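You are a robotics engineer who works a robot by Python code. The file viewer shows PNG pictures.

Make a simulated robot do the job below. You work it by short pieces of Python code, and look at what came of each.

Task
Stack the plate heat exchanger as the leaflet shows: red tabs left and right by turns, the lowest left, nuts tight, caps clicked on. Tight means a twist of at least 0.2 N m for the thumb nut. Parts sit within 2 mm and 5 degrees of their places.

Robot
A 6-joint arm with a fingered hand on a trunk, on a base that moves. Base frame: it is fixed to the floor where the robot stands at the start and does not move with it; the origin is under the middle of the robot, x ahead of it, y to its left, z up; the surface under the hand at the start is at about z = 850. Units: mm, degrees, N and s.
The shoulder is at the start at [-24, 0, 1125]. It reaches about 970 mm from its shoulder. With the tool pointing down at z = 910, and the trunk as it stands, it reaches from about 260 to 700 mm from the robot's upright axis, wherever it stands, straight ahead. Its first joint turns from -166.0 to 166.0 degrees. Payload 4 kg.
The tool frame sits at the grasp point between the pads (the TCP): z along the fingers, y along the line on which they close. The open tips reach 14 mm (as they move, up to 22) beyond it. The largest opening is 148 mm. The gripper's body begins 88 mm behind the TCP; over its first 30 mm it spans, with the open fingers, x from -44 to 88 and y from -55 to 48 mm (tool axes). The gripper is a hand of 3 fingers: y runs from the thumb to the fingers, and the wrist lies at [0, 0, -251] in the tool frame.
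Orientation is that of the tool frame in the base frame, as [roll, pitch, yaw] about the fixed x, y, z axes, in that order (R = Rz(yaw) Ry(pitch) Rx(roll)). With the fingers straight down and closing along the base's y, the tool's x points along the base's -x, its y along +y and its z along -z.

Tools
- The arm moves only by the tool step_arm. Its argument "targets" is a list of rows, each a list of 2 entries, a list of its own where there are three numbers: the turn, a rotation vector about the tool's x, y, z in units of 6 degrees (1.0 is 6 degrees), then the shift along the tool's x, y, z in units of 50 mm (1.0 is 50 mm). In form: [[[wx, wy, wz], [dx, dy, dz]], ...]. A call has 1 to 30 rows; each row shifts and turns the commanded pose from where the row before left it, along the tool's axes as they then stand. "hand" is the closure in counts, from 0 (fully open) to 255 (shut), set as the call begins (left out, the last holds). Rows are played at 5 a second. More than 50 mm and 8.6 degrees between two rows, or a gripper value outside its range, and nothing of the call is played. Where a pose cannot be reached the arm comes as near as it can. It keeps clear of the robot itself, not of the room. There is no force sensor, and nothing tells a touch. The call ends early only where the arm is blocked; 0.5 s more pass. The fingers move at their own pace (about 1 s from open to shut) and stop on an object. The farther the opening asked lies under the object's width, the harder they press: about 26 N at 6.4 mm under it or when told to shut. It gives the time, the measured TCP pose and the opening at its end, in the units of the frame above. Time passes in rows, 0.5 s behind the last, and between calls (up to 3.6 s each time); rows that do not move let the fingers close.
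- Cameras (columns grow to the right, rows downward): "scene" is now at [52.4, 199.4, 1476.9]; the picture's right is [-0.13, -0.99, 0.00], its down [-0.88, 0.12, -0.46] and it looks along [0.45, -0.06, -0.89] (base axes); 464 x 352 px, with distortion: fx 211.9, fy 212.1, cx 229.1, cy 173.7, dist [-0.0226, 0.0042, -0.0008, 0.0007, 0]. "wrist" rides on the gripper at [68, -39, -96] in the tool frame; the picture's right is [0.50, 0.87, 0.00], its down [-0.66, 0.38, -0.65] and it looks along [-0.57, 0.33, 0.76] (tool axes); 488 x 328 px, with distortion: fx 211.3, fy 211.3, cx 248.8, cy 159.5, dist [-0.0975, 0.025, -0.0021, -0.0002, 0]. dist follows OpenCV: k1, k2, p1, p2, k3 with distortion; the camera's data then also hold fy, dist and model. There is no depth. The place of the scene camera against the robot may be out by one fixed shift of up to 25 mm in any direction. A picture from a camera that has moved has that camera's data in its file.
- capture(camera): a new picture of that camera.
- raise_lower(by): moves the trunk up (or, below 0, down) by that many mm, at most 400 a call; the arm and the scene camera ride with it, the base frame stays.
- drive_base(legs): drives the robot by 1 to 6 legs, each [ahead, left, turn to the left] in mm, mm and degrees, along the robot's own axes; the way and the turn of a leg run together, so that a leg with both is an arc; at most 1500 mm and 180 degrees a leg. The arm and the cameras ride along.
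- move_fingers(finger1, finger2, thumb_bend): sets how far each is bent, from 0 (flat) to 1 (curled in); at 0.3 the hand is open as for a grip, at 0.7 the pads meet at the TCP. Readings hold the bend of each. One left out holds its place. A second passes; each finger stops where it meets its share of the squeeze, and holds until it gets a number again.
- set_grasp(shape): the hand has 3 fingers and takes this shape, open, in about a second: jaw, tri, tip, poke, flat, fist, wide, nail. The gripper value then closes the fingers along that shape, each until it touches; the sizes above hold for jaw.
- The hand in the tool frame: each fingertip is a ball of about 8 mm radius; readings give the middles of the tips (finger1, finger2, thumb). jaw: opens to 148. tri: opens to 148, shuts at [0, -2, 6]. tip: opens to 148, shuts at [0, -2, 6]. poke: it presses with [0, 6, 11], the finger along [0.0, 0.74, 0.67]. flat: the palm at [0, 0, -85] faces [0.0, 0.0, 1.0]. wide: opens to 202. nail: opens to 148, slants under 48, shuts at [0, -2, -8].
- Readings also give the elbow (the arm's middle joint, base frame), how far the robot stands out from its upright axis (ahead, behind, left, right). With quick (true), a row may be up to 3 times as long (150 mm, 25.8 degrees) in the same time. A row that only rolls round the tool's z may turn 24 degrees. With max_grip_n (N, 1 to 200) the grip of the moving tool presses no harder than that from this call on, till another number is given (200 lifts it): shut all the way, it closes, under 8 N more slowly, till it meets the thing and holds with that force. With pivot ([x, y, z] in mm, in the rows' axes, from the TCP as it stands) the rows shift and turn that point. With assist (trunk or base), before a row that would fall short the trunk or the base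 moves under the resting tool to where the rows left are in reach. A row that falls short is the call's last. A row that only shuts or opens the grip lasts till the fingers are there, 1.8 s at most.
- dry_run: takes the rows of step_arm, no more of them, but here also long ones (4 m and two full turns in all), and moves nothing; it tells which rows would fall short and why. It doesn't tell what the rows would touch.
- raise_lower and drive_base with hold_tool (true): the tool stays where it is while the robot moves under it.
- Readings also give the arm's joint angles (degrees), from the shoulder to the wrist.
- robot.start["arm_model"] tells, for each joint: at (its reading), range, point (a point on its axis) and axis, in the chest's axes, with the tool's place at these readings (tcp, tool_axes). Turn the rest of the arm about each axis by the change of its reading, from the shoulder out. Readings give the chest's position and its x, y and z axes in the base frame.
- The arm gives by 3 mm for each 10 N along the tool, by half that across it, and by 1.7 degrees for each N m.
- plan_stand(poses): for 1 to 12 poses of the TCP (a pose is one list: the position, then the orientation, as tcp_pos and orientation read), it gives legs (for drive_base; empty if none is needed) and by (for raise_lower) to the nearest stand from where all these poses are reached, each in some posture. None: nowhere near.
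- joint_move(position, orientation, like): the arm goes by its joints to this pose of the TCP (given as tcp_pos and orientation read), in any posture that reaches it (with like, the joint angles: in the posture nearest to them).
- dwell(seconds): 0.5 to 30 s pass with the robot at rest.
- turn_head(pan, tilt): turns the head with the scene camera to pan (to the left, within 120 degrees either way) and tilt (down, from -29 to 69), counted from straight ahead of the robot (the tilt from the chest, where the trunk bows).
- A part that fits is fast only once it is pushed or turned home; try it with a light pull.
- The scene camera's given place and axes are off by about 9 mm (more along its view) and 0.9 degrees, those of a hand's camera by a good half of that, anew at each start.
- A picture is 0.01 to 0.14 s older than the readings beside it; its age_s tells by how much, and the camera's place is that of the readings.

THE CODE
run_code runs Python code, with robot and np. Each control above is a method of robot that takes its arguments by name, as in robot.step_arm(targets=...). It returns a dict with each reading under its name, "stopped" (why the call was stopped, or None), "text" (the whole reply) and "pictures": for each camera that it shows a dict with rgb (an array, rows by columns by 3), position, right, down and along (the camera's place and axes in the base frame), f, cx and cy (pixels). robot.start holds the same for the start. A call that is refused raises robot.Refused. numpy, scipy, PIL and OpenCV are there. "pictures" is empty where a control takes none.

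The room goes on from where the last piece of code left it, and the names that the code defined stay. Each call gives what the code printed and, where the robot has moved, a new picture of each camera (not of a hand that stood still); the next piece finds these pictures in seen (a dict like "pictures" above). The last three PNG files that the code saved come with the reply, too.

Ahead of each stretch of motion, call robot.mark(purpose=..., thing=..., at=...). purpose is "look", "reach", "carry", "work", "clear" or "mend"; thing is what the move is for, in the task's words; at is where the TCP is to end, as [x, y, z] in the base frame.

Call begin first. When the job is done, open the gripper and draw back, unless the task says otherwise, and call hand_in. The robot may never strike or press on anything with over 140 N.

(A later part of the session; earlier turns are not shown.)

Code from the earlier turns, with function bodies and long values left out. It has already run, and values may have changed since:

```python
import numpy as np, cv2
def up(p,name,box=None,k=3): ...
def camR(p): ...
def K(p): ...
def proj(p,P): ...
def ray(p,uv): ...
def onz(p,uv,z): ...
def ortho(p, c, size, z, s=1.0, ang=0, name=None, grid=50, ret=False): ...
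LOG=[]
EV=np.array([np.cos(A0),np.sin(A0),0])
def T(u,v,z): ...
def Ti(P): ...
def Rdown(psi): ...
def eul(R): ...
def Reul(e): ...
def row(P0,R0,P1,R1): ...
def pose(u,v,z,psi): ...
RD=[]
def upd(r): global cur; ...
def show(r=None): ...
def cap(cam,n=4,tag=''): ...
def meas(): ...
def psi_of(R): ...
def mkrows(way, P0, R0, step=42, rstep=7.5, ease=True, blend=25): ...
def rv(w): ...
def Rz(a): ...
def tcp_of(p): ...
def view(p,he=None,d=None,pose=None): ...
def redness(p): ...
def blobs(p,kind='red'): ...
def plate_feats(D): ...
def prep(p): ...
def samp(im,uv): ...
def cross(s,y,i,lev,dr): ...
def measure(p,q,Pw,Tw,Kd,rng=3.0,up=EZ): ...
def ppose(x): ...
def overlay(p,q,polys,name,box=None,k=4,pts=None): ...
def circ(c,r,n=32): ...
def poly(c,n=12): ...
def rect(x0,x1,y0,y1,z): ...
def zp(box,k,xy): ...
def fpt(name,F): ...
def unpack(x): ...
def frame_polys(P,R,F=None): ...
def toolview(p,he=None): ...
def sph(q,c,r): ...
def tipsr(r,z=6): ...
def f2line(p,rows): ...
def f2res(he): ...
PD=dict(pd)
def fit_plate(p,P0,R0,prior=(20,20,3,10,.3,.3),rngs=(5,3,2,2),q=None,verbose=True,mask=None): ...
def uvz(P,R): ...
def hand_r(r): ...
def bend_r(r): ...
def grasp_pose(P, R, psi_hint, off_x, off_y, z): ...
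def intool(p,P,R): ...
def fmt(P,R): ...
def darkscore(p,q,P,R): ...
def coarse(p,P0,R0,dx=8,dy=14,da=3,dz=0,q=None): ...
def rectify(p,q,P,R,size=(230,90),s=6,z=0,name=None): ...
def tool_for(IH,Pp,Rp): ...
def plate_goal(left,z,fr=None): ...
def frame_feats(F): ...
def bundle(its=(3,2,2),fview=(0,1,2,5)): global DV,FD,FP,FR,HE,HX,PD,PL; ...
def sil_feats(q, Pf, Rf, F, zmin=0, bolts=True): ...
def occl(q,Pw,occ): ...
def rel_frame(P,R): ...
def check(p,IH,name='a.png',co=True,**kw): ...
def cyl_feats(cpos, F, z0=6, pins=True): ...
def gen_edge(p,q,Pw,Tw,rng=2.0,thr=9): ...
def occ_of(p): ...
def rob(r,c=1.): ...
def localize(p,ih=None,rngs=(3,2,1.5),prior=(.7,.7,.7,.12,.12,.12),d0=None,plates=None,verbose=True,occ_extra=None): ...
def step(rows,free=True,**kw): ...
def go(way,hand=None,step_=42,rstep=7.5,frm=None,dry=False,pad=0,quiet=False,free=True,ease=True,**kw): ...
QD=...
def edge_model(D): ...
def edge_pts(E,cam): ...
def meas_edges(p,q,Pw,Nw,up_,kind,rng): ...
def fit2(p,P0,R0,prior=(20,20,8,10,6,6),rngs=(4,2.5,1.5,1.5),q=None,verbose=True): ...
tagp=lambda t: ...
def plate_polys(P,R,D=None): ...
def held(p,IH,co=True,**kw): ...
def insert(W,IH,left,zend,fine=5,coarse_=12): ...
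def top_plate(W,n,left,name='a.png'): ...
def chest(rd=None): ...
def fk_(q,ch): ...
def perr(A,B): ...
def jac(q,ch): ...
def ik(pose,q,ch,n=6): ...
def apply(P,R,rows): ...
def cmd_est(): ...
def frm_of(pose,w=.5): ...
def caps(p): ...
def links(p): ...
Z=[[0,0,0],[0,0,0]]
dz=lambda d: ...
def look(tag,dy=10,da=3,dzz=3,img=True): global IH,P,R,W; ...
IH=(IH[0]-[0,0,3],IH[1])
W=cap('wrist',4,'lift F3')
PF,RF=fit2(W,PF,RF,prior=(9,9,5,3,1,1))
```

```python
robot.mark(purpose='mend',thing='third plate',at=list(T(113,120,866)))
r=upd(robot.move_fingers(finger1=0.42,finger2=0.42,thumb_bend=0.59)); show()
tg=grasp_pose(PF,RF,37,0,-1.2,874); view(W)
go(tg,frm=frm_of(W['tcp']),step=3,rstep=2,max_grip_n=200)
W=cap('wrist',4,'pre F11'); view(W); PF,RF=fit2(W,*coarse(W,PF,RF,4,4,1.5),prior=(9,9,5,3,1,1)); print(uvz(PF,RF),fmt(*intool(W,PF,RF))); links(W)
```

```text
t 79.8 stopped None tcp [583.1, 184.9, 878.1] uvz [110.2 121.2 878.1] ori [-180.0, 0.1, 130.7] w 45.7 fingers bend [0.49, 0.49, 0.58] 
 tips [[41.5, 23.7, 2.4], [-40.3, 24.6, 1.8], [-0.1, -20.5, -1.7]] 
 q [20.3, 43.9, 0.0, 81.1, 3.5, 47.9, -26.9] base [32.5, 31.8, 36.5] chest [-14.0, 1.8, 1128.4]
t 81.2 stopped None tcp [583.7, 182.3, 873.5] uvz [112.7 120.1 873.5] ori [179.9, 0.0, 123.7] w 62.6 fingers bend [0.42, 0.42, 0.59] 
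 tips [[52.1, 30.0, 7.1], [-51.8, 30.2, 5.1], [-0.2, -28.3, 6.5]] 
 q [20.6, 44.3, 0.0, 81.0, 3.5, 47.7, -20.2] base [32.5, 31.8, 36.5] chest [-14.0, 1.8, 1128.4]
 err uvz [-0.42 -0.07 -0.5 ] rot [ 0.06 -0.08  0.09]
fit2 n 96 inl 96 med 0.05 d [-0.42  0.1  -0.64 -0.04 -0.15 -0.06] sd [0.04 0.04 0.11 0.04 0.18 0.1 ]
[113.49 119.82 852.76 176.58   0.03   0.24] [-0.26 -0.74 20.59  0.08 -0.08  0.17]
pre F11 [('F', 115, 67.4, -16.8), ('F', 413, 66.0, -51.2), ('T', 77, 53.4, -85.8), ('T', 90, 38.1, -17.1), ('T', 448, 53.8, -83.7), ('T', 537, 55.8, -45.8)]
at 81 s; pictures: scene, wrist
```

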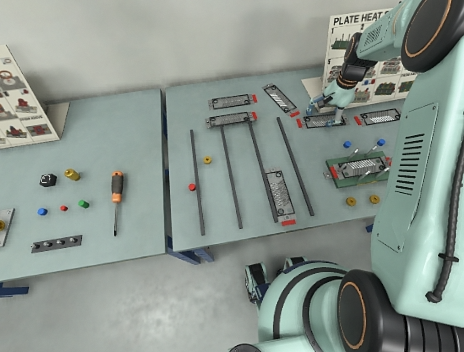

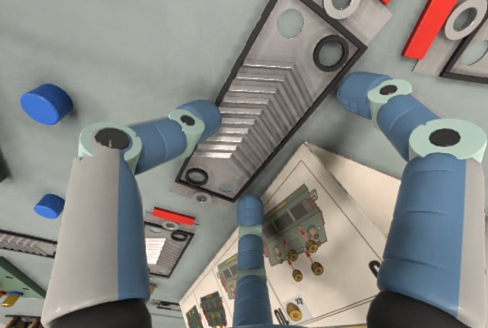

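```python
import inspect
show()
```

```text
t 81.2 stopped None tcp [583.7, 182.3, 873.5] uvz [112.7 120.1 873.5] ori [179.9, 0.0, 123.7] w 62.6 fingers bend [0.42, 0.42, 0.59] 
 tips [[52.1, 30.0, 7.1], [-51.8, 30.2, 5.1], [-0.2, -28.3, 6.5]] 
 q [20.6, 44.3, 0.0, 81.0, 3.5, 47.7, -20.2] base [32.5, 31.8, 36.5] chest [-14.0, 1.8, 1128.4]
at 81 s; pictures: none, as the robot has not moved
```

```python
W=cap('wrist',4,'ctx2 F'); S=cap('scene',4,'ctx2 S')
from PIL import Image
Image.fromarray(W['rgb']).resize((488*3,328*3),Image.BICUBIC).save('a.png')
Image.fromarray(S['rgb']).resize((464*3,352*3),Image.BICUBIC).save('b.png')
print(robot.start['text'])
```

```text
time_s: 0.0
tcp_pos: [327.2, -111.0, 1197.8]
orientation: [180.0, 0.0, 180.0]
gripper_width: 147.9
shape: jaw
bend: [0.3, 0.3, 0.3]
fingertips: [[70.8, 41.0, 5.7], [-71.4, 40.7, 6.3], [-0.3, -81.9, 5.6]]
joint angles: [19.8, -9.2, 0.0, 106.9, 2.7, 75.2, -110.4]
elbow: [3.0, 6.3, 1501.0]
trunk travel left (down, up): [-275.0, 42.0]
robot x, y, heading: [-0.4, -3.4, 0.3]
stands out: [410.0, 278.0, 342.0, 260.0]
chest position: [-53.6, -0.7, 1129.1]
chest axes: [[0.9912, 0.0, -0.1322], [0.0, 1.0, 0.0], [0.1322, 0.0, 0.9912]]
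head pan, tilt: [-7.6, 62.7]
at 81 s; pictures: a.png, b.png
```

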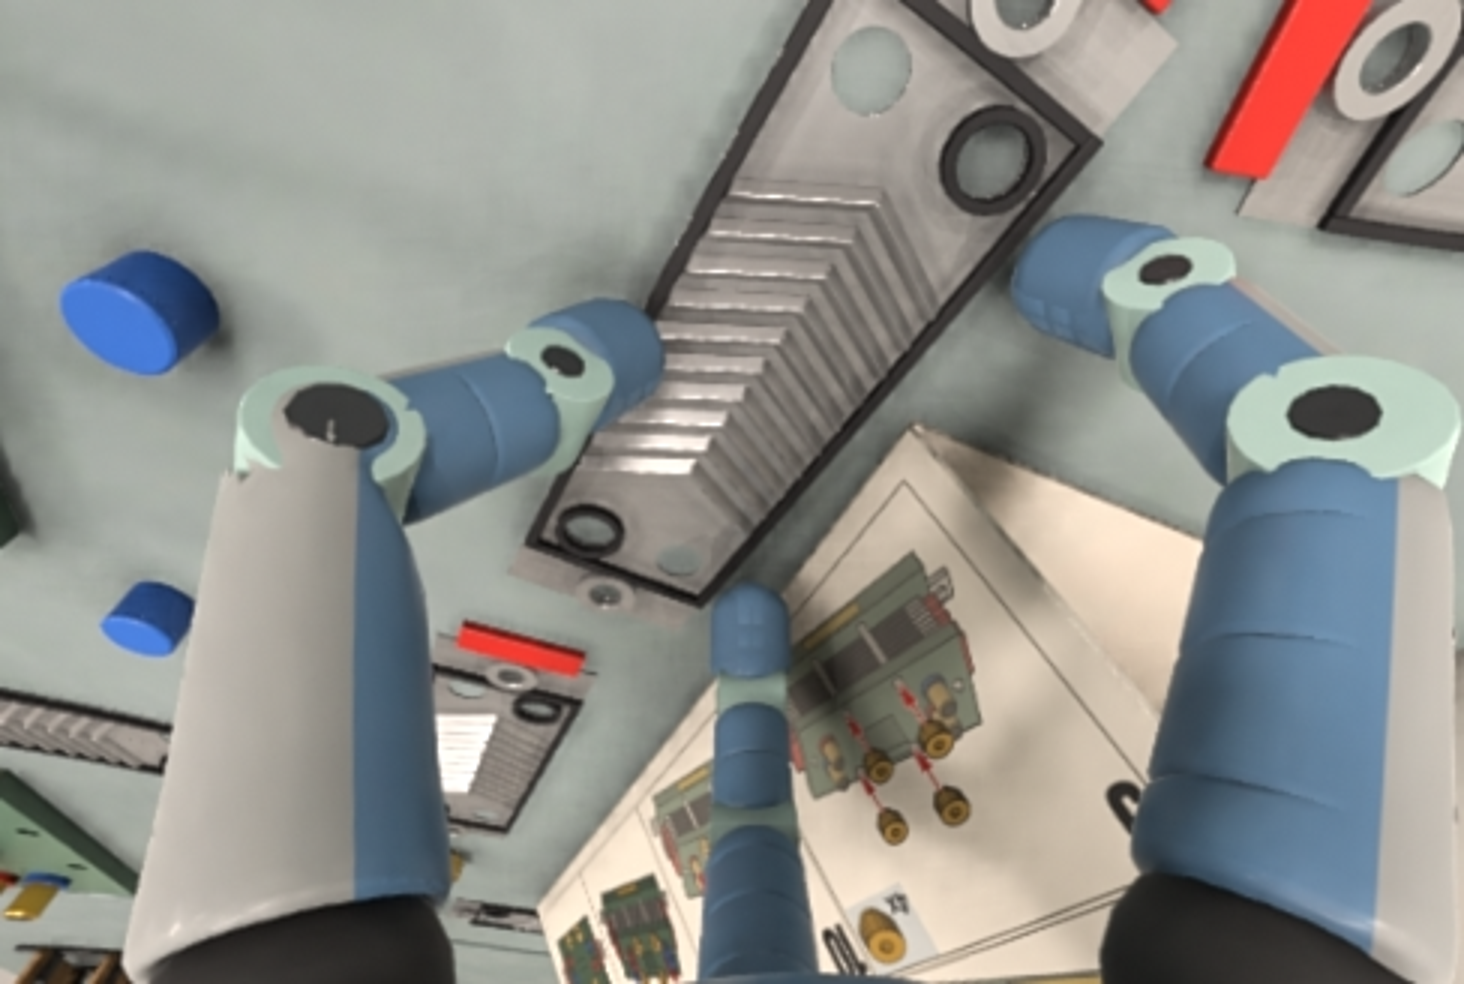

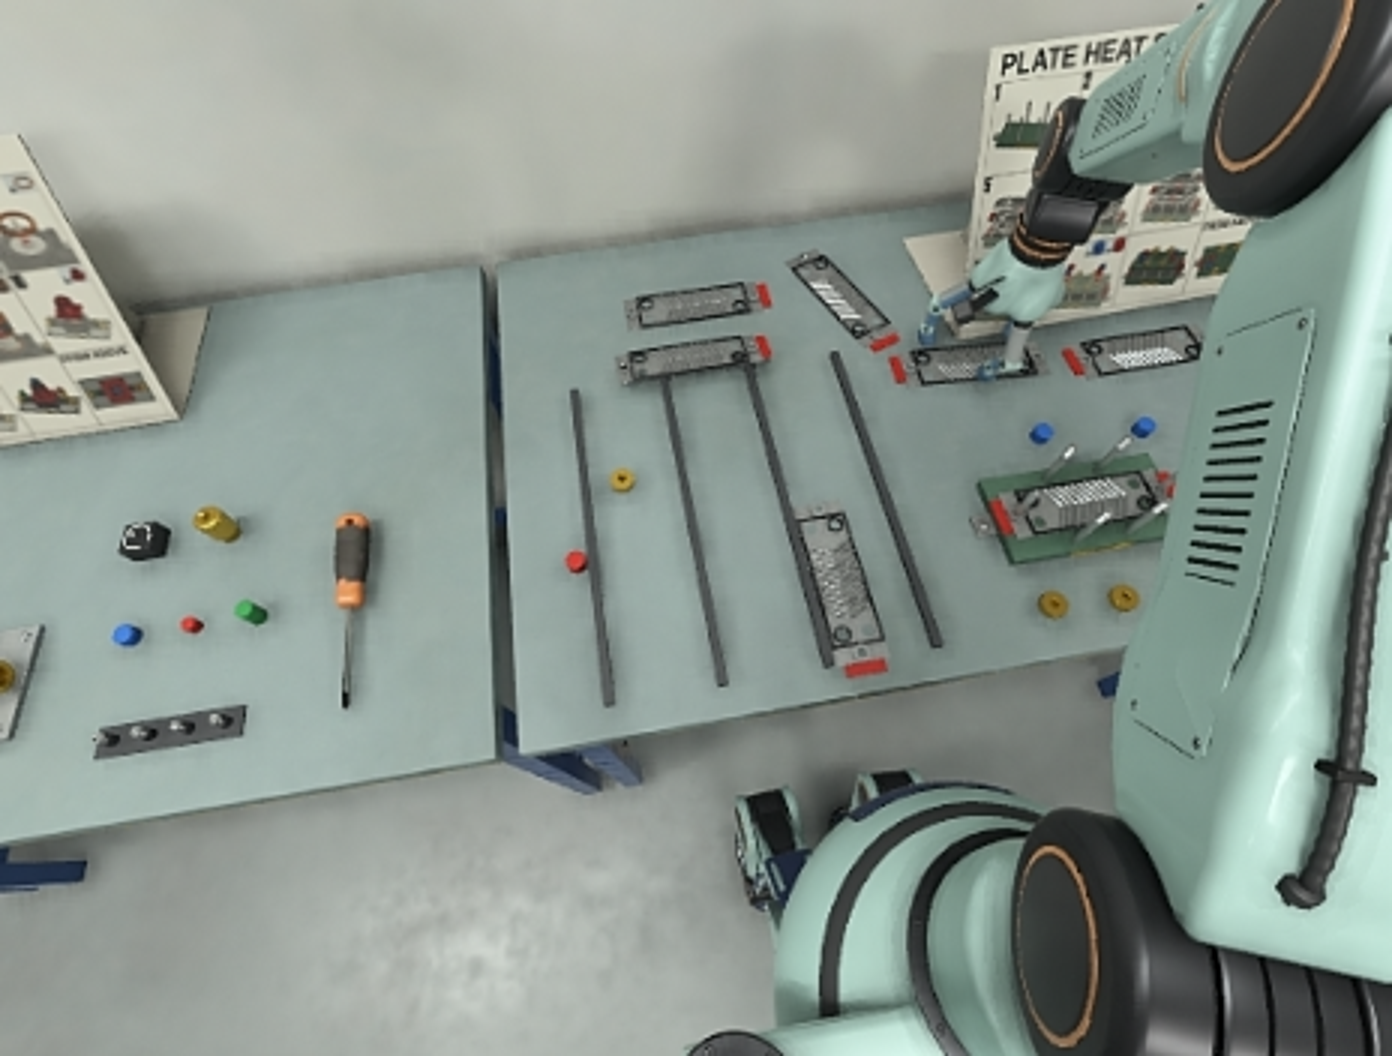

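```python
for r in RD:
    print(r.get('time_s'),Ti(r['tcp_pos']).round(1),r['shape'],r['gripper_width'],r['bend'],r['fingertips'],r.get('stopped'))
print([ (p.get('tag'),p['rd']['time_s'] if 'rd' in p else None) for p in LOG])
print(QD, PD)
```

```text
-139.   868.4] fingers 69.2 [0.38, 0.38, 0.61] [[53.8, 41.1, 5.4], [-52.8, 41.0, 4.7], [-0.4, -22.4, 4.9]] None
13.4 [-335.  -138.2  911.5] fingers 66.1 [0.38, 0.38, 0.61] [[55.3, 40.8, 4.8], [-53.7, 40.4, 5.0], [0.1, -19.1, 3.1]] None
14.4 [-335.  -138.3  911.4] fingers 66.1 [0.38, 0.38, 0.61] [[55.3, 40.8, 4.8], [-53.7, 40.4, 5.0], [0.1, -19.1, 3.1]] None
18.0 [ 146.2 -107.9  952.1] fingers 65.7 [0.38, 0.38, 0.61] [[55.3, 40.8, 4.8], [-53.7, 40.4, 5.0], [0.1, -19.1, 3.1]] None
19.2 [ 145.8 -111.   929.4] fingers 65.7 [0.38, 0.38, 0.61] [[55.3, 40.8, 4.8], [-53.7, 40.4, 5.0], [0.1, -19.1, 3.1]] None
20.5 [ 146.9 -110.3  913.6] fingers 65.7 [0.38, 0.38, 0.61] [[55.3, 40.8, 4.8], [-53.7, 40.4, 5.0], [0.1, -19.1, 3.1]] None
21.7 [ 149.  -110.9  881.9] fingers 65.7 [0.38, 0.38, 0.62] [[55.1, 41.2, 5.2], [-54.1, 40.7, 5.6], [-0.4, -17.2, 1.8]] None
22.8 [ 149.6 -106.1  881.2] nail 116.0 [0.37, 0.37, 0.39] [[59.8, 35.2, 5.1], [-59.7, 35.9, 6.0], [0.5, -73.4, 4.2]] None
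25.2 [ 128.3 -101.9  965.5] nail 109.1 [0.41, 0.41, 0.41] [[54.5, 31.3, 5.4], [-53.8, 31.3, 5.4], [-0.1, -63.0, 6.0]] None
27.9 [-196.4   75.5  892.4] nail 109.1 [0.41, 0.41, 0.41] [[54.5, 31.3, 5.4], [-53.8, 31.3, 5.4], [-0.1, -63.0, 6.0]] None
29.0 [-193.9   74.7  868.2] nail 109.1 [0.41, 0.41, 0.41] [[54.5, 31.3, 5.4], [-53.8, 31.3, 5.4], [-0.1, -63.0, 6.0]] None
30.2 [-194.    74.8  868.3] fingers 71.0 [0.4, 0.4, 0.56] [[53.5, 31.7, 5.9], [-53.7, 31.4, 6.7], [-0.4, -35.1, 7.0]] None
31.5 [-192.1   72.   906.8] fingers 70.1 [0.4, 0.4, 0.57] [[55.4, 31.4, 5.9], [-53.7, 31.4, 6.7], [-0.4, -33.0, 7.3]] None
32.8 [-195.5   76.1  864.6] nail 105.8 [0.41, 0.41, 0.42] [[54.3, 30.8, 6.4], [-53.2, 31.1, 6.2], [-0.5, -61.6, 6.0]] None
33.8 [-195.4   75.8  864.8] fingers 72.3 [0.41, 0.41, 0.54] [[54.3, 30.8, 6.4], [-53.2, 31.1, 6.2], [0.1, -37.8, 6.0]] None
34.9 [-196.4   76.2  866.4] fingers 70.9 [0.4, 0.4, 0.58] [[54.0, 33.0, 5.6], [-53.8, 31.6, 5.4], [0.0, -33.8, 7.7]] None
36.0 [-195.2   76.8  880.1] fingers 70.9 [0.4, 0.4, 0.58] [[54.0, 33.0, 5.6], [-53.8, 31.6, 5.4], [0.0, -33.8, 7.7]] None
39.7 [154.8 -95.1 931.7] fingers 71.0 [0.4, 0.4, 0.58] [[54.0, 33.0, 5.6], [-53.8, 31.6, 5.4], [0.0, -33.8, 7.7]] None
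41.8 [154.7 -94.1 881.3] fingers 71.0 [0.4, 0.4, 0.58] [[54.0, 33.0, 5.6], [-53.8, 31.6, 5.4], [0.0, -33.8, 7.7]] None
42.7 [153.5 -94.7 881.4] fingers 85.0 [0.4, 0.4, 0.43] [[53.6, 32.4, 5.9], [-53.8, 31.6, 5.4], [0.8, -52.2, 7.5]] None
44.2 [153.6 -90.3 953.2] fingers 81.2 [0.41, 0.41, 0.48] [[54.1, 30.1, 5.5], [-53.8, 29.7, 6.1], [-0.1, -48.6, 5.7]] None
46.3 [112.4  95.6 885.6] fingers 81.2 [0.41, 0.41, 0.48] [[54.1, 30.1, 5.5], [-53.8, 29.7, 6.1], [-0.1, -48.6, 5.7]] None
47.7 [112.6  96.8 863.8] fingers 79.4 [0.41, 0.41, 0.48] [[54.1, 30.1, 5.5], [-53.6, 29.1, 6.2], [0.1, -47.2, 5.5]] None
49.0 [113.2  95.7 864.3] fingers 62.0 [0.39, 0.39, 0.63] [[54.0, 35.9, 5.6], [-54.3, 34.8, 4.9], [0.3, -18.8, 4.7]] None
50.2 [113.3  96.  875. ] fingers 61.6 [0.41, 0.41, 0.61] [[53.7, 29.7, 5.0], [-53.9, 29.3, 6.3], [0.0, -24.0, 6.0]] None
51.9 [114.1  96.9 880.2] nail 46.8 [0.64, 0.64, 0.5] [[24.2, 13.5, -8.7], [-23.6, 13.6, -8.7], [0.6, -29.3, -8.0]] None
53.2 [114.1  96.9 880.1] fingers 56.4 [0.49, 0.49, 0.42] [[41.7, 23.6, 1.5], [-42.2, 23.7, 1.9], [-1.1, -31.5, -7.3]] None
53.7 [114.1  96.9 880.2] fingers 63.7 [0.44, 0.44, 0.42] [[49.3, 28.8, 5.4], [-49.2, 28.6, 4.8], [0.0, -31.4, -8.1]] None
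54.9 [114.1  96.9 880.1] fingers 76.1 [0.42, 0.42, 0.5] [[51.3, 30.1, 6.1], [-52.9, 30.1, 5.7], [-0.1, -43.9, 5.9]] None
56.3 [112.9 104.3 864.3] fingers 76.3 [0.42, 0.42, 0.5] [[51.3, 30.1, 6.1], [-52.0, 28.5, 5.5], [-0.2, -45.0, 6.0]] None
57.2 [112.7 104.7 866.4] fingers 71.8 [0.42, 0.42, 0.56] [[51.3, 30.1, 6.1], [-51.3, 29.9, 6.2], [-0.3, -40.1, 8.1]] None
57.9 [112.7 104.7 866.8] fingers 71.8 [0.42, 0.42, 0.56] [[51.3, 30.1, 6.1], [-51.3, 29.9, 6.2], [-0.3, -40.1, 8.1]] None
58.8 [113.4 104.5 867.6] fingers 67.9 [0.42, 0.42, 0.6] [[51.3, 30.1, 6.1], [-51.3, 29.9, 6.2], [-0.3, -35.3, 10.2]] None
60.1 [113.2 104.8 864.4] fingers 90.1 [0.42, 0.42, 0.42] [[51.3, 30.1, 6.1], [-52.0, 30.4, 6.1], [0.0, -61.8, 7.8]] None
61.0 [112.3 108.5 866.5] fingers 76.3 [0.42, 0.42, 0.52] [[51.3, 30.1, 6.1], [-52.0, 30.4, 6.1], [-0.3, -45.7, 8.1]] None
62.2 [112.1 107.4 865.6] fingers 65.4 [0.42, 0.42, 0.6] [[51.9, 29.4, 6.0], [-52.0, 30.4, 6.1], [0.0, -30.8, 8.5]] None
62.9 [112.1 107.4 865.3] fingers 65.5 [0.42, 0.42, 0.6] [[50.9, 30.1, 6.5], [-52.0, 30.4, 6.1], [0.0, -30.8, 8.5]] None
63.8 [111.9 110.  868.8] fingers 62.9 [0.42, 0.42, 0.65] [[52.2, 29.9, 6.0], [-52.0, 30.4, 6.1], [0.7, -28.0, 10.3]] None
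65.5 [112.1 108.6 880.7] fingers 55.2 [0.42, 0.42, 0.69] [[52.2, 29.9, 6.0], [-52.0, 30.4, 6.1], [-0.2, -17.2, 9.6]] None
66.9 [ 64.7 118.8 873. ] nail 80.4 [0.48, 0.48, 0.49] [[42.3, 24.2, 6.1], [-41.7, 24.2, 6.3], [-0.3, -48.4, 6.5]] None
68.0 [ 67.4 119.3 865.4] nail 80.1 [0.48, 0.48, 0.49] [[42.3, 24.2, 6.1], [-41.7, 24.2, 6.3], [-0.3, -48.4, 6.5]] None
71.7 [ 66.5 119.5 863.7] nail 0.0 [0.75, 0.75, 0.64] [[5.6, 3.1, -6.7], [-5.0, 1.6, -7.4], [0.0, -7.7, -8.1]] None
73.1 [ 67.7 120.6 867.6] nail 60.2 [0.55, 0.55, 0.46] [[32.4, 18.9, -0.9], [-33.0, 18.7, -0.1], [0.3, -38.3, -0.5]] None
73.9 [ 67.7 120.6 867.7] nail 71.4 [0.51, 0.5, 0.5] [[38.5, 20.8, 6.1], [-37.6, 22.3, 6.1], [1.0, -43.5, 5.1]] None
75.4 [111.5 122.  864.3] nail 79.3 [0.49, 0.49, 0.48] [[41.3, 24.0, 5.6], [-40.3, 23.6, 6.0], [-0.5, -48.2, 4.5]] None
76.3 [111.7 122.8 863.4] nail 67.5 [0.52, 0.52, 0.48] [[36.5, 21.7, 2.5], [-36.2, 21.1, 2.8], [0.2, -42.9, 3.2]] None
76.9 [111.7 123.7 862.2] nail 66.2 [0.55, 0.55, 0.48] [[32.2, 20.3, 2.4], [-32.1, 20.1, 2.0], [-0.5, -40.8, 2.9]] None
78.4 [110.3 121.2 878.4] nail 37.3 [0.69, 0.69, 0.54] [[16.0, 10.1, -7.5], [-16.3, 9.3, -7.0], [-0.3, -25.0, -4.8]] None
79.8 [110.2 121.2 878.1] fingers 45.7 [0.49, 0.49, 0.58] [[41.5, 23.7, 2.4], [-40.3, 24.6, 1.8], [-0.1, -20.5, -1.7]] None
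81.2 [112.7 120.1 873.5] fingers 62.6 [0.42, 0.42, 0.59] [[52.1, 30.0, 7.1], [-51.8, 30.2, 5.1], [-0.2, -28.3, 6.5]] None
[('start', 0.0), ('start', 0.0), ('stand1', 2.3), ('stand1', 2.3), ('pass frame', 5.3), ('', 5.3), ('above A', 8.5), ('', 8.5), ('pre A', 9.8), ('grip A', 12.0), ('lift A', 13.4), ('', 13.4), ('lift A2', 13.4), ('lift A3', 14.4), ('A over frame', 18.0), ('A at tips', 19.2), ('A on pins', 20.5), ('A down', 21.7), ('A released', 22.8), ('after A', 25.2), ('pre B', 27.9), ('grip B', 30.2), ('lift B', 31.5), ('grip B2', 33.8), ('grip B3', 34.9), ('lift B2', 36.0), ('B at tips', 39.7), ('B down', 41.8), ('after B', 44.2), ('pre F', 46.3), ('touch F', 47.7), ('grip F', 49.0), ('lift F', 50.2), ('nail48', 51.9), ('nail48+f', 53.2), ('nail48+f2', 53.7), ('pre F2', 54.9), ('touch F2', 56.3), ('grip F2', 57.2), ('grip F3', 57.9), ('grip F4', 58.8), ('touch F5', 61.0), ('grip F6', 62.2), ('grip F7', 63.8), ('lift F2', 65.5), ('pre F8', 66.9), ('touch F8', 68.0), ('grip F8', 71.7), ('n150', 73.1), ('n132', 73.9), ('touch F9', 75.4), ('grip F9', 76.3), ('grip F10', 76.9), ('lift F3', 78.4), ('pre F11', 81.2), ('ctx2 F', 81.2), ('ctx2 S', 81.2)]
{'ao': np.float64(73.21888406104527), 'ai': np.float64(70.08014323501753), 'bo': np.float64(27.127222049280608), 'bi': np.float64(24.058770547926994), 'c': 60.17, 'd': np.float64(13.068768729377625), 'ro': np.float64(9.096512164791093), 'zs': np.float64(-1.1291561156230376), 'zg': np.float64(1.1291571649981644), 't0': np.float64(90.22397803709624), 't1': np.float64(102.18555639660072), 'tw': np.float64(19.813691218501262), 'tz0': np.float64(-1.712828998017084), 'tz1': np.float64(1.014143083783594), 'rp': 6.0, 'bias': np.float64(-0.16999016745370574)} {'a': np.float64(71.56210764919673), 'b': np.float64(25.501661840758285),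 'c': np.float64(60.17179736512809), 'd': np.float64(13.122378911884772), 'r': np.float64(7.635535923677244), 't0': np.float64(90.24367849133844), 't1': np.float64(102.2695679001648), 'tw': np.float64(20.616028808751626), 'tz': np.float64(0.3242006373257121)}
at 81 s; pictures: none, as the robot has not moved
```

```python
def tile(tags,box,k,name):
    ims=[Image.fromarray(tagp(t)['rgb']).crop(box).resize((int((box[2]-box[0])*k),int((box[3]-box[1])*k)),Image.BICUBIC) for t in tags]
    w,h=ims[0].size; n=len(ims); c=2; o=Image.new('RGB',(w*c,h*((n+1)//2)))
    for i,m in enumerate(ims): o.paste(m,((i%c)*w,(i//c)*h))
    o.save(name)
tile(['nail48','n150','grip F9','grip F10'],(130,40,420,260),2.7,'a.png')
tile(['grip F','lift F','lift A3','lift B2'],(130,40,420,260),2.7,'b.png')
tile(['grip F8','lift F3','grip F4','grip F7'],(130,40,420,260),2.7,'c.png')
```

```text
at 81 s; pictures: a.png, b.png, c.png
```

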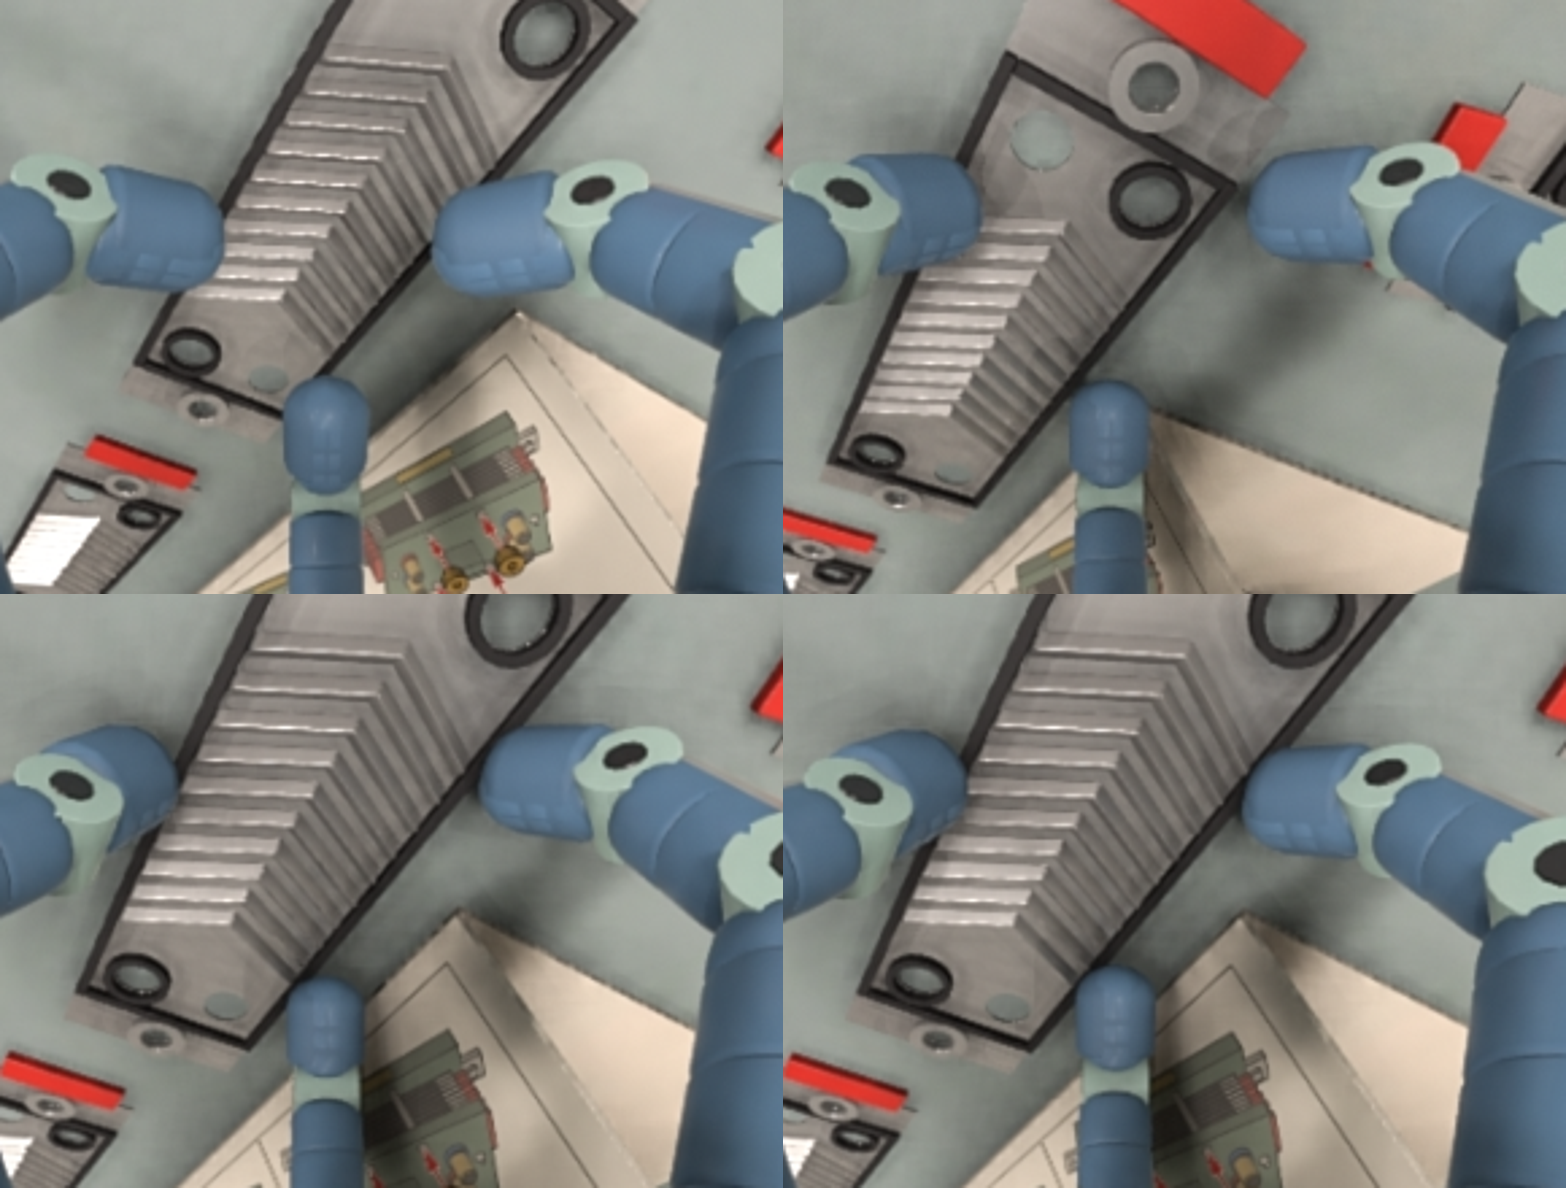

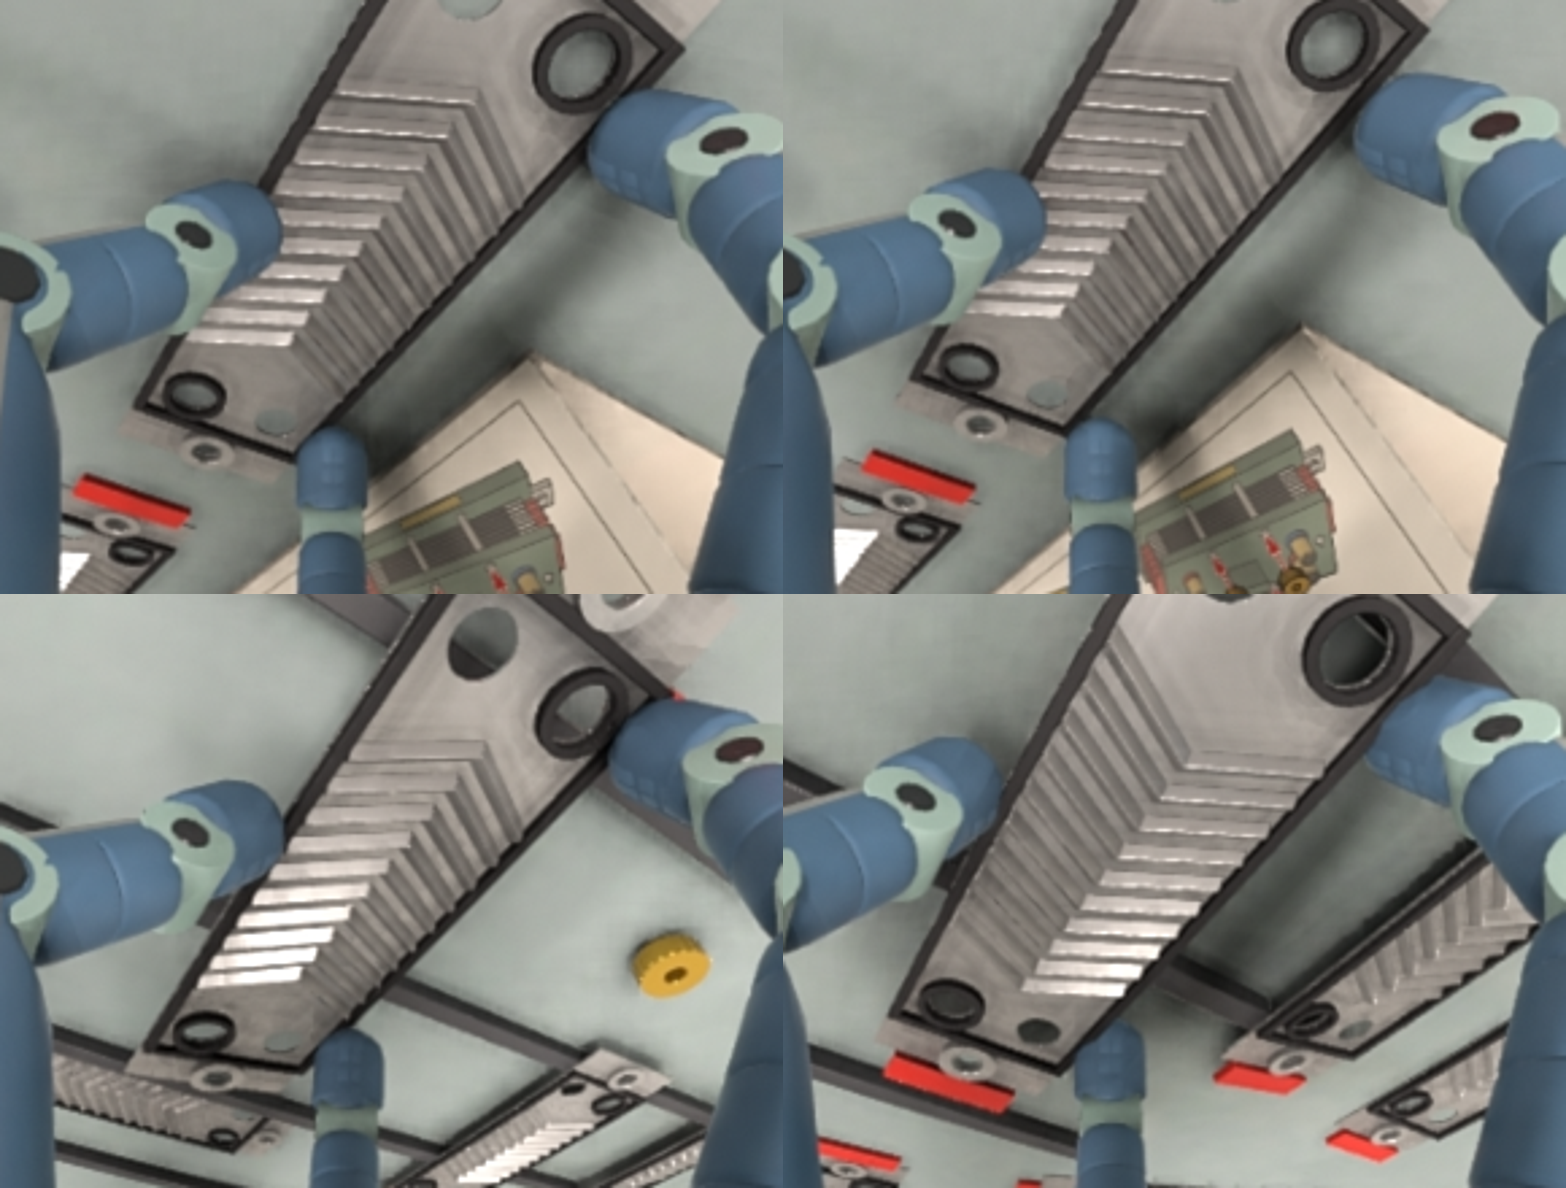

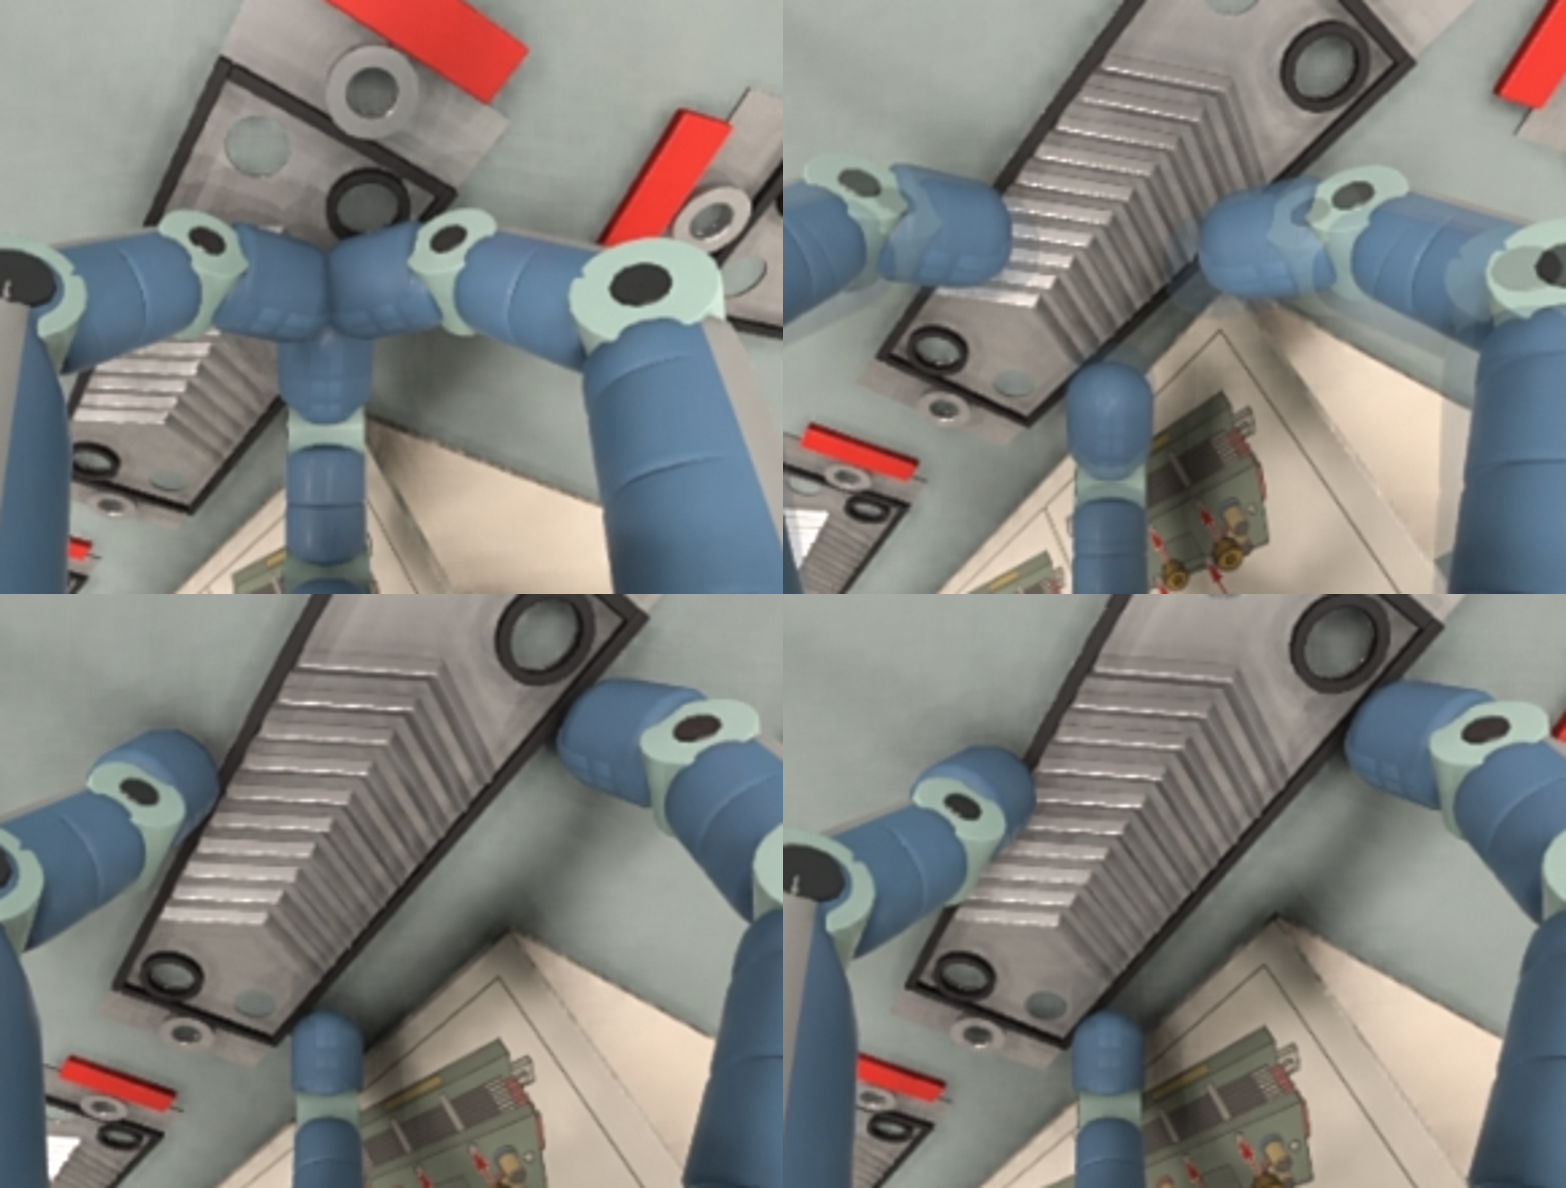

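```python
def ana(tag,P0,R0,co=(6,12,3,0),prior=(20,20,8,10,6,6)):
    p=tagp(tag); q=view(p); Pt,Rt=p['tcp']
    P,R=coarse(p,P0,R0,*co); P,R=fit_plate(p,P,R,rngs=(4,3),prior=prior,verbose=False); P,R=fit2(p,P,R,prior=prior,verbose=False)
    tips=[Pt+Rt@np.array(c) for c in p['rd']['fingertips']]
    print(tag,'plate',uvz(P,R),'tcp z',Pt[2].round(1),'\n   tips in plate',[ (R.T@(t-P)).round(1).tolist() for t in tips],'tip z',[round(t[2],1) for t in tips])
    return P,R
for tag in ['touch F','grip F','lift F','touch F2','grip F3','grip F4','grip F6','grip F7','touch F9','grip F9','grip F10','lift F3','ctx2 F']:
    p=tagp(tag); view(p); Pt,Rt=p['tcp']
    P0=Pt.copy(); P0[2]=852.8; a=np.degrees(np.arctan2(Rt[1,0],Rt[0,0]))
    ana(tag,P0,Rz(a),prior=(20,20,1,10,2,1))
for tag,fl,y0,z0,ro in [('lift A3',0,12,8,10),('lift B2',180,-2,4,0)]:
    p=tagp(tag); view(p); Pt,Rt=p['tcp']; a=np.degrees(np.arctan2(Rt[1,0],Rt[0,0]))
    ana(tag,Pt+Rt@[0,y0,z0],Rz(a+fl)@rv([ro,0,0]),co=(6,12,3,6))
```

```text
touch F plate [ 113.48   89.36  852.72 -175.33   -0.12    0.21] tcp z 864.2 
   tips in plate [[54.1, -37.3, 6.5], [-53.6, -36.9, 5.2], [-0.3, 39.7, 5.6]] tip z [np.float64(859.1), np.float64(858.2), np.float64(858.2)]
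grip F plate [ 112.01  100.74  852.62 -175.44    0.06    0.26] tcp z 865.2 
   tips in plate [[53.8, -30.3, 7.3], [-54.5, -30.1, 7.4], [-0.4, 24.0, 7.8]] tip z [np.float64(859.7), np.float64(860.3), np.float64(860.5)]
lift F plate [ 113.17   97.71  852.32 -175.88    0.16    0.34] tcp z 874.7 
   tips in plate [[54.3, -27.2, 17.9], [-53.3, -28.5, 15.9], [-0.2, 25.7, 16.3]] tip z [np.float64(869.8), np.float64(868.4), np.float64(868.7)]
touch F2 plate [ 114.06   97.35  853.08 -175.94    0.04    0.24] tcp z 864.8 
   tips in plate [[51.8, -37.2, 6.1], [-51.5, -35.8, 6.2], [0.2, 37.8, 5.4]] tip z [np.float64(858.9), np.float64(859.5), np.float64(858.5)]
grip F3 plate [ 113.35   98.05  853.57 -175.92    0.17    0.17] tcp z 867.1 
   tips in plate [[51.7, -36.5, 7.6], [-50.9, -36.5, 6.9], [-0.0, 33.6, 5.7]] tip z [np.float64(860.9), np.float64(860.5), np.float64(859.4)]
grip F4 plate [ 113.36  101.48  852.47 -175.75    0.08    0.2 ] tcp z 867.7 
   tips in plate [[51.6, -32.4, 9.1], [-50.9, -32.2, 8.4], [0.1, 33.0, 5.4]] tip z [np.float64(861.3), np.float64(861.0), np.float64(857.9)]
grip F6 plate [ 112.68  107.43  852.41 -175.78    0.11    0.29] tcp z 866.3 
   tips in plate [[52.0, -29.4, 8.1], [-51.9, -30.3, 7.3], [0.2, 30.8, 5.5]] tip z [np.float64(860.2), np.float64(859.9), np.float64(858.0)]
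grip F7 plate [ 112.37  109.41  853.69 -175.84   -2.15    0.19] tcp z 869.3 
   tips in plate [[52.4, -29.7, 8.4], [-51.8, -30.4, 8.0], [0.9, 28.2, 6.7]] tip z [np.float64(863.1), np.float64(863.0), np.float64(859.3)]
touch F9 plate [ 112.03  109.89  852.51 -176.35    0.09    0.24] tcp z 864.4 
   tips in plate [[41.1, -35.8, 6.5], [-40.5, -35.5, 5.9], [-0.8, 36.3, 7.2]] tip z [np.float64(858.8), np.float64(858.5), np.float64(859.8)]
grip F9 plate [ 112.75  110.6   853.38 -176.26    0.22    0.16] tcp z 862.9 
   tips in plate [[36.4, -33.0, 7.3], [-36.3, -32.3, 6.8], [0.2, 31.7, 6.2]] tip z [np.float64(860.4), np.float64(860.2), np.float64(859.7)]
grip F10 plate [ 112.21  111.74  853.32 -176.29    0.14    0.2 ] tcp z 862.1 
   tips in plate [[32.1, -31.7, 6.5], [-32.2, -31.5, 6.8], [-0.6, 29.4, 5.9]] tip z [np.float64(859.7), np.float64(860.2), np.float64(859.3)]
lift F3 plate [113.01 118.95 853.41 176.61   0.2    0.3 ] tcp z 878.0 
   tips in plate [[19.9, -9.7, 32.2], [-12.2, -12.9, 31.6], [-0.5, 23.1, 29.3]] tip z [np.float64(885.4), np.float64(885.0), np.float64(882.8)]
ctx2 F plate [113.48 119.82 852.75 176.57   0.01   0.25] tcp z 873.4 
   tips in plate [[52.4, -30.6, 13.7], [-51.5, -31.0, 15.4], [-0.0, 27.6, 14.1]] tip z [np.float64(866.2), np.float64(868.3), np.float64(866.8)]
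lift A3 plate [-327.81 -125.8   904.62 -179.48   10.72    0.41] tcp z 912.4 
   tips in plate [[62.6, -27.4, 8.5], [-46.4, -27.6, 8.0], [7.1, 31.5, -1.1]] tip z [np.float64(907.4), np.float64(907.7), np.float64(909.3)]
lift B2 plate [-196.18   75.56  875.24    3.5     1.52   -0.21] tcp z 879.4 
   tips in plate [[-53.6, 34.1, -1.9], [54.2, 33.0, -2.2], [0.6, -32.6, -2.8]] tip z [np.float64(874.0), np.float64(874.1), np.float64(871.5)]
at 81 s; pictures: none, as the robot has not moved
```

```python
P0,R0=cmd_est(); print('cmd',Ti(P0).round(1))
Pt,Rt=W['tcp'] if 'tcp' in W else (view(W) and W['tcp'])
a=P0+EV*1.0; a[2]=865.3
b=a-EV*16
robot.mark(purpose='mend',thing='plate 3',at=[float(x) for x in b])
rows=mkrows([(a,R0)],P0,R0,step=5,ease=False)+[Z]+mkrows([(b,R0)],a,R0,step=6,ease=False)
r=step(rows,free=False); show()
W=cap('wrist',4,'drag F')
Pt,Rt=(view(W),W['tcp'])[1]; P0_=Pt.copy(); P0_[2]=852.8
PF,RF=ana('drag F',P0_,RF,prior=(20,20,1,10,2,1))
```

```text
cmd [113.7 120.8 873.5]
t 82.9 stopped None tcp [573.0, 173.3, 867.0] uvz [113.4 106.1 867. ] ori [179.8, 0.0, 123.7] w 66.8 fingers bend [0.42, 0.42, 0.58] 
 tips [[52.1, 30.0, 7.1], [-51.8, 30.2, 5.1], [-0.6, -32.7, 7.0]] 
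 q [21.1, 43.3, 0.0, 84.7, 3.8, 44.8, -21.0] base [32.4, 31.8, 36.5] chest [-14.1, 1.7, 1128.4]
drag F plate [114.42 106.5  852.96 176.85   0.06   0.18] tcp z 866.3 
   tips in plate [[52.9, -30.0, 6.5], [-51.1, -30.0, 8.3], [0.3, 32.8, 6.3]] tip z [np.float64(859.3), np.float64(861.4), np.float64(859.3)]
at 83 s; pictures: scene, wrist
```

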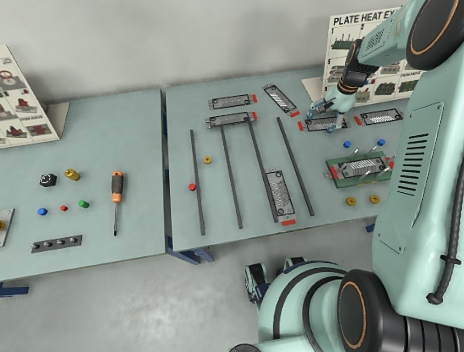

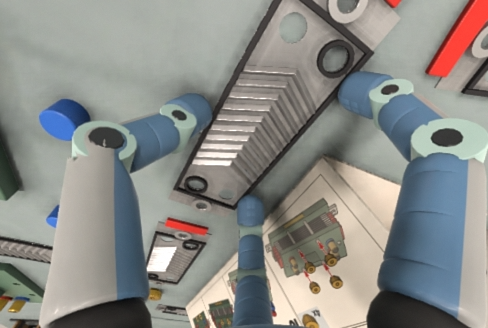

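```python
for t in ['nail48','nail48+f','nail48+f2','n150','grip F8','grip F','lift A3','lift B2','drag F','grip F7']:
    print(t,end=' '); links(tagp(t))
tile(['nail48+f','nail48+f2','drag F','pre F2'],(0,0,488,328),1.6,'a.png')
```

```text
nail48 nail48 [('F', 106, 50.7, -18.9), ('F', 392, 64.3, -50.1), ('T', 111, 51.4, -18.8), ('T', 691, 64.2, -50.1)]
nail48+f nail48+f [('F', 114, 61.4, -17.4), ('F', 430, 66.5, -51.5), ('T', 126, 49.7, -23.6), ('T', 784, 67.1, -52.2)]
nail48+f2 nail48+f2 [('F', 113, 65.6, -17.0), ('F', 425, 66.3, -51.5), ('T', 134, 46.5, -27.1), ('T', 800, 67.8, -52.7)]
n150 n150 [('F', 109, 55.3, -17.4), ('F', 397, 64.3, -50.2), ('T', 125, 51.2, -21.2)]
grip F8 grip F8 [('F', 82, 27.9, -15.0), ('F', 258, 48.5, -41.1), ('T', 85, 29.3, -17.0), ('T', 466, 49.8, -43.9)]
grip F grip F [('F', 111, 69.1, -20.8), ('F', 419, 66.4, -52.8), ('T', 90, 31.6, -17.1), ('T', 493, 51.6, -44.3)]
lift A3 lift A3 [('F', 111, 68.9, -25.3), ('F', 144, 58.2, -28.9), ('F', 397, 66.0, -54.3), ('F', 687, 58.7, -46.1), ('T', 92, 31.8, -18.5), ('T', 499, 53.0, -44.8), ('T', 1318, 100.7, 17.0)]
lift B2 lift B2 [('F', 110, 69.1, -18.3), ('F', 409, 66.4, -51.9), ('T', 91, 42.1, -16.1), ('T', 147, 51.1, -87.2), ('T', 559, 57.3, -46.5)]
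drag F drag F [('F', 112, 67.9, -17.0), ('F', 423, 66.4, -51.5), ('T', 85, 52.2, -86.5), ('T', 92, 42.1, -16.2), ('T', 422, 53.6, -84.0), ('T', 563, 57.2, -46.4)]
grip F7 grip F7 [('F', 115, 67.8, -17.6), ('F', 426, 66.4, -51.7), ('T', 81, 34.8, -12.9), ('T', 470, 49.3, -43.7)]
at 83 s; pictures: a.png
```

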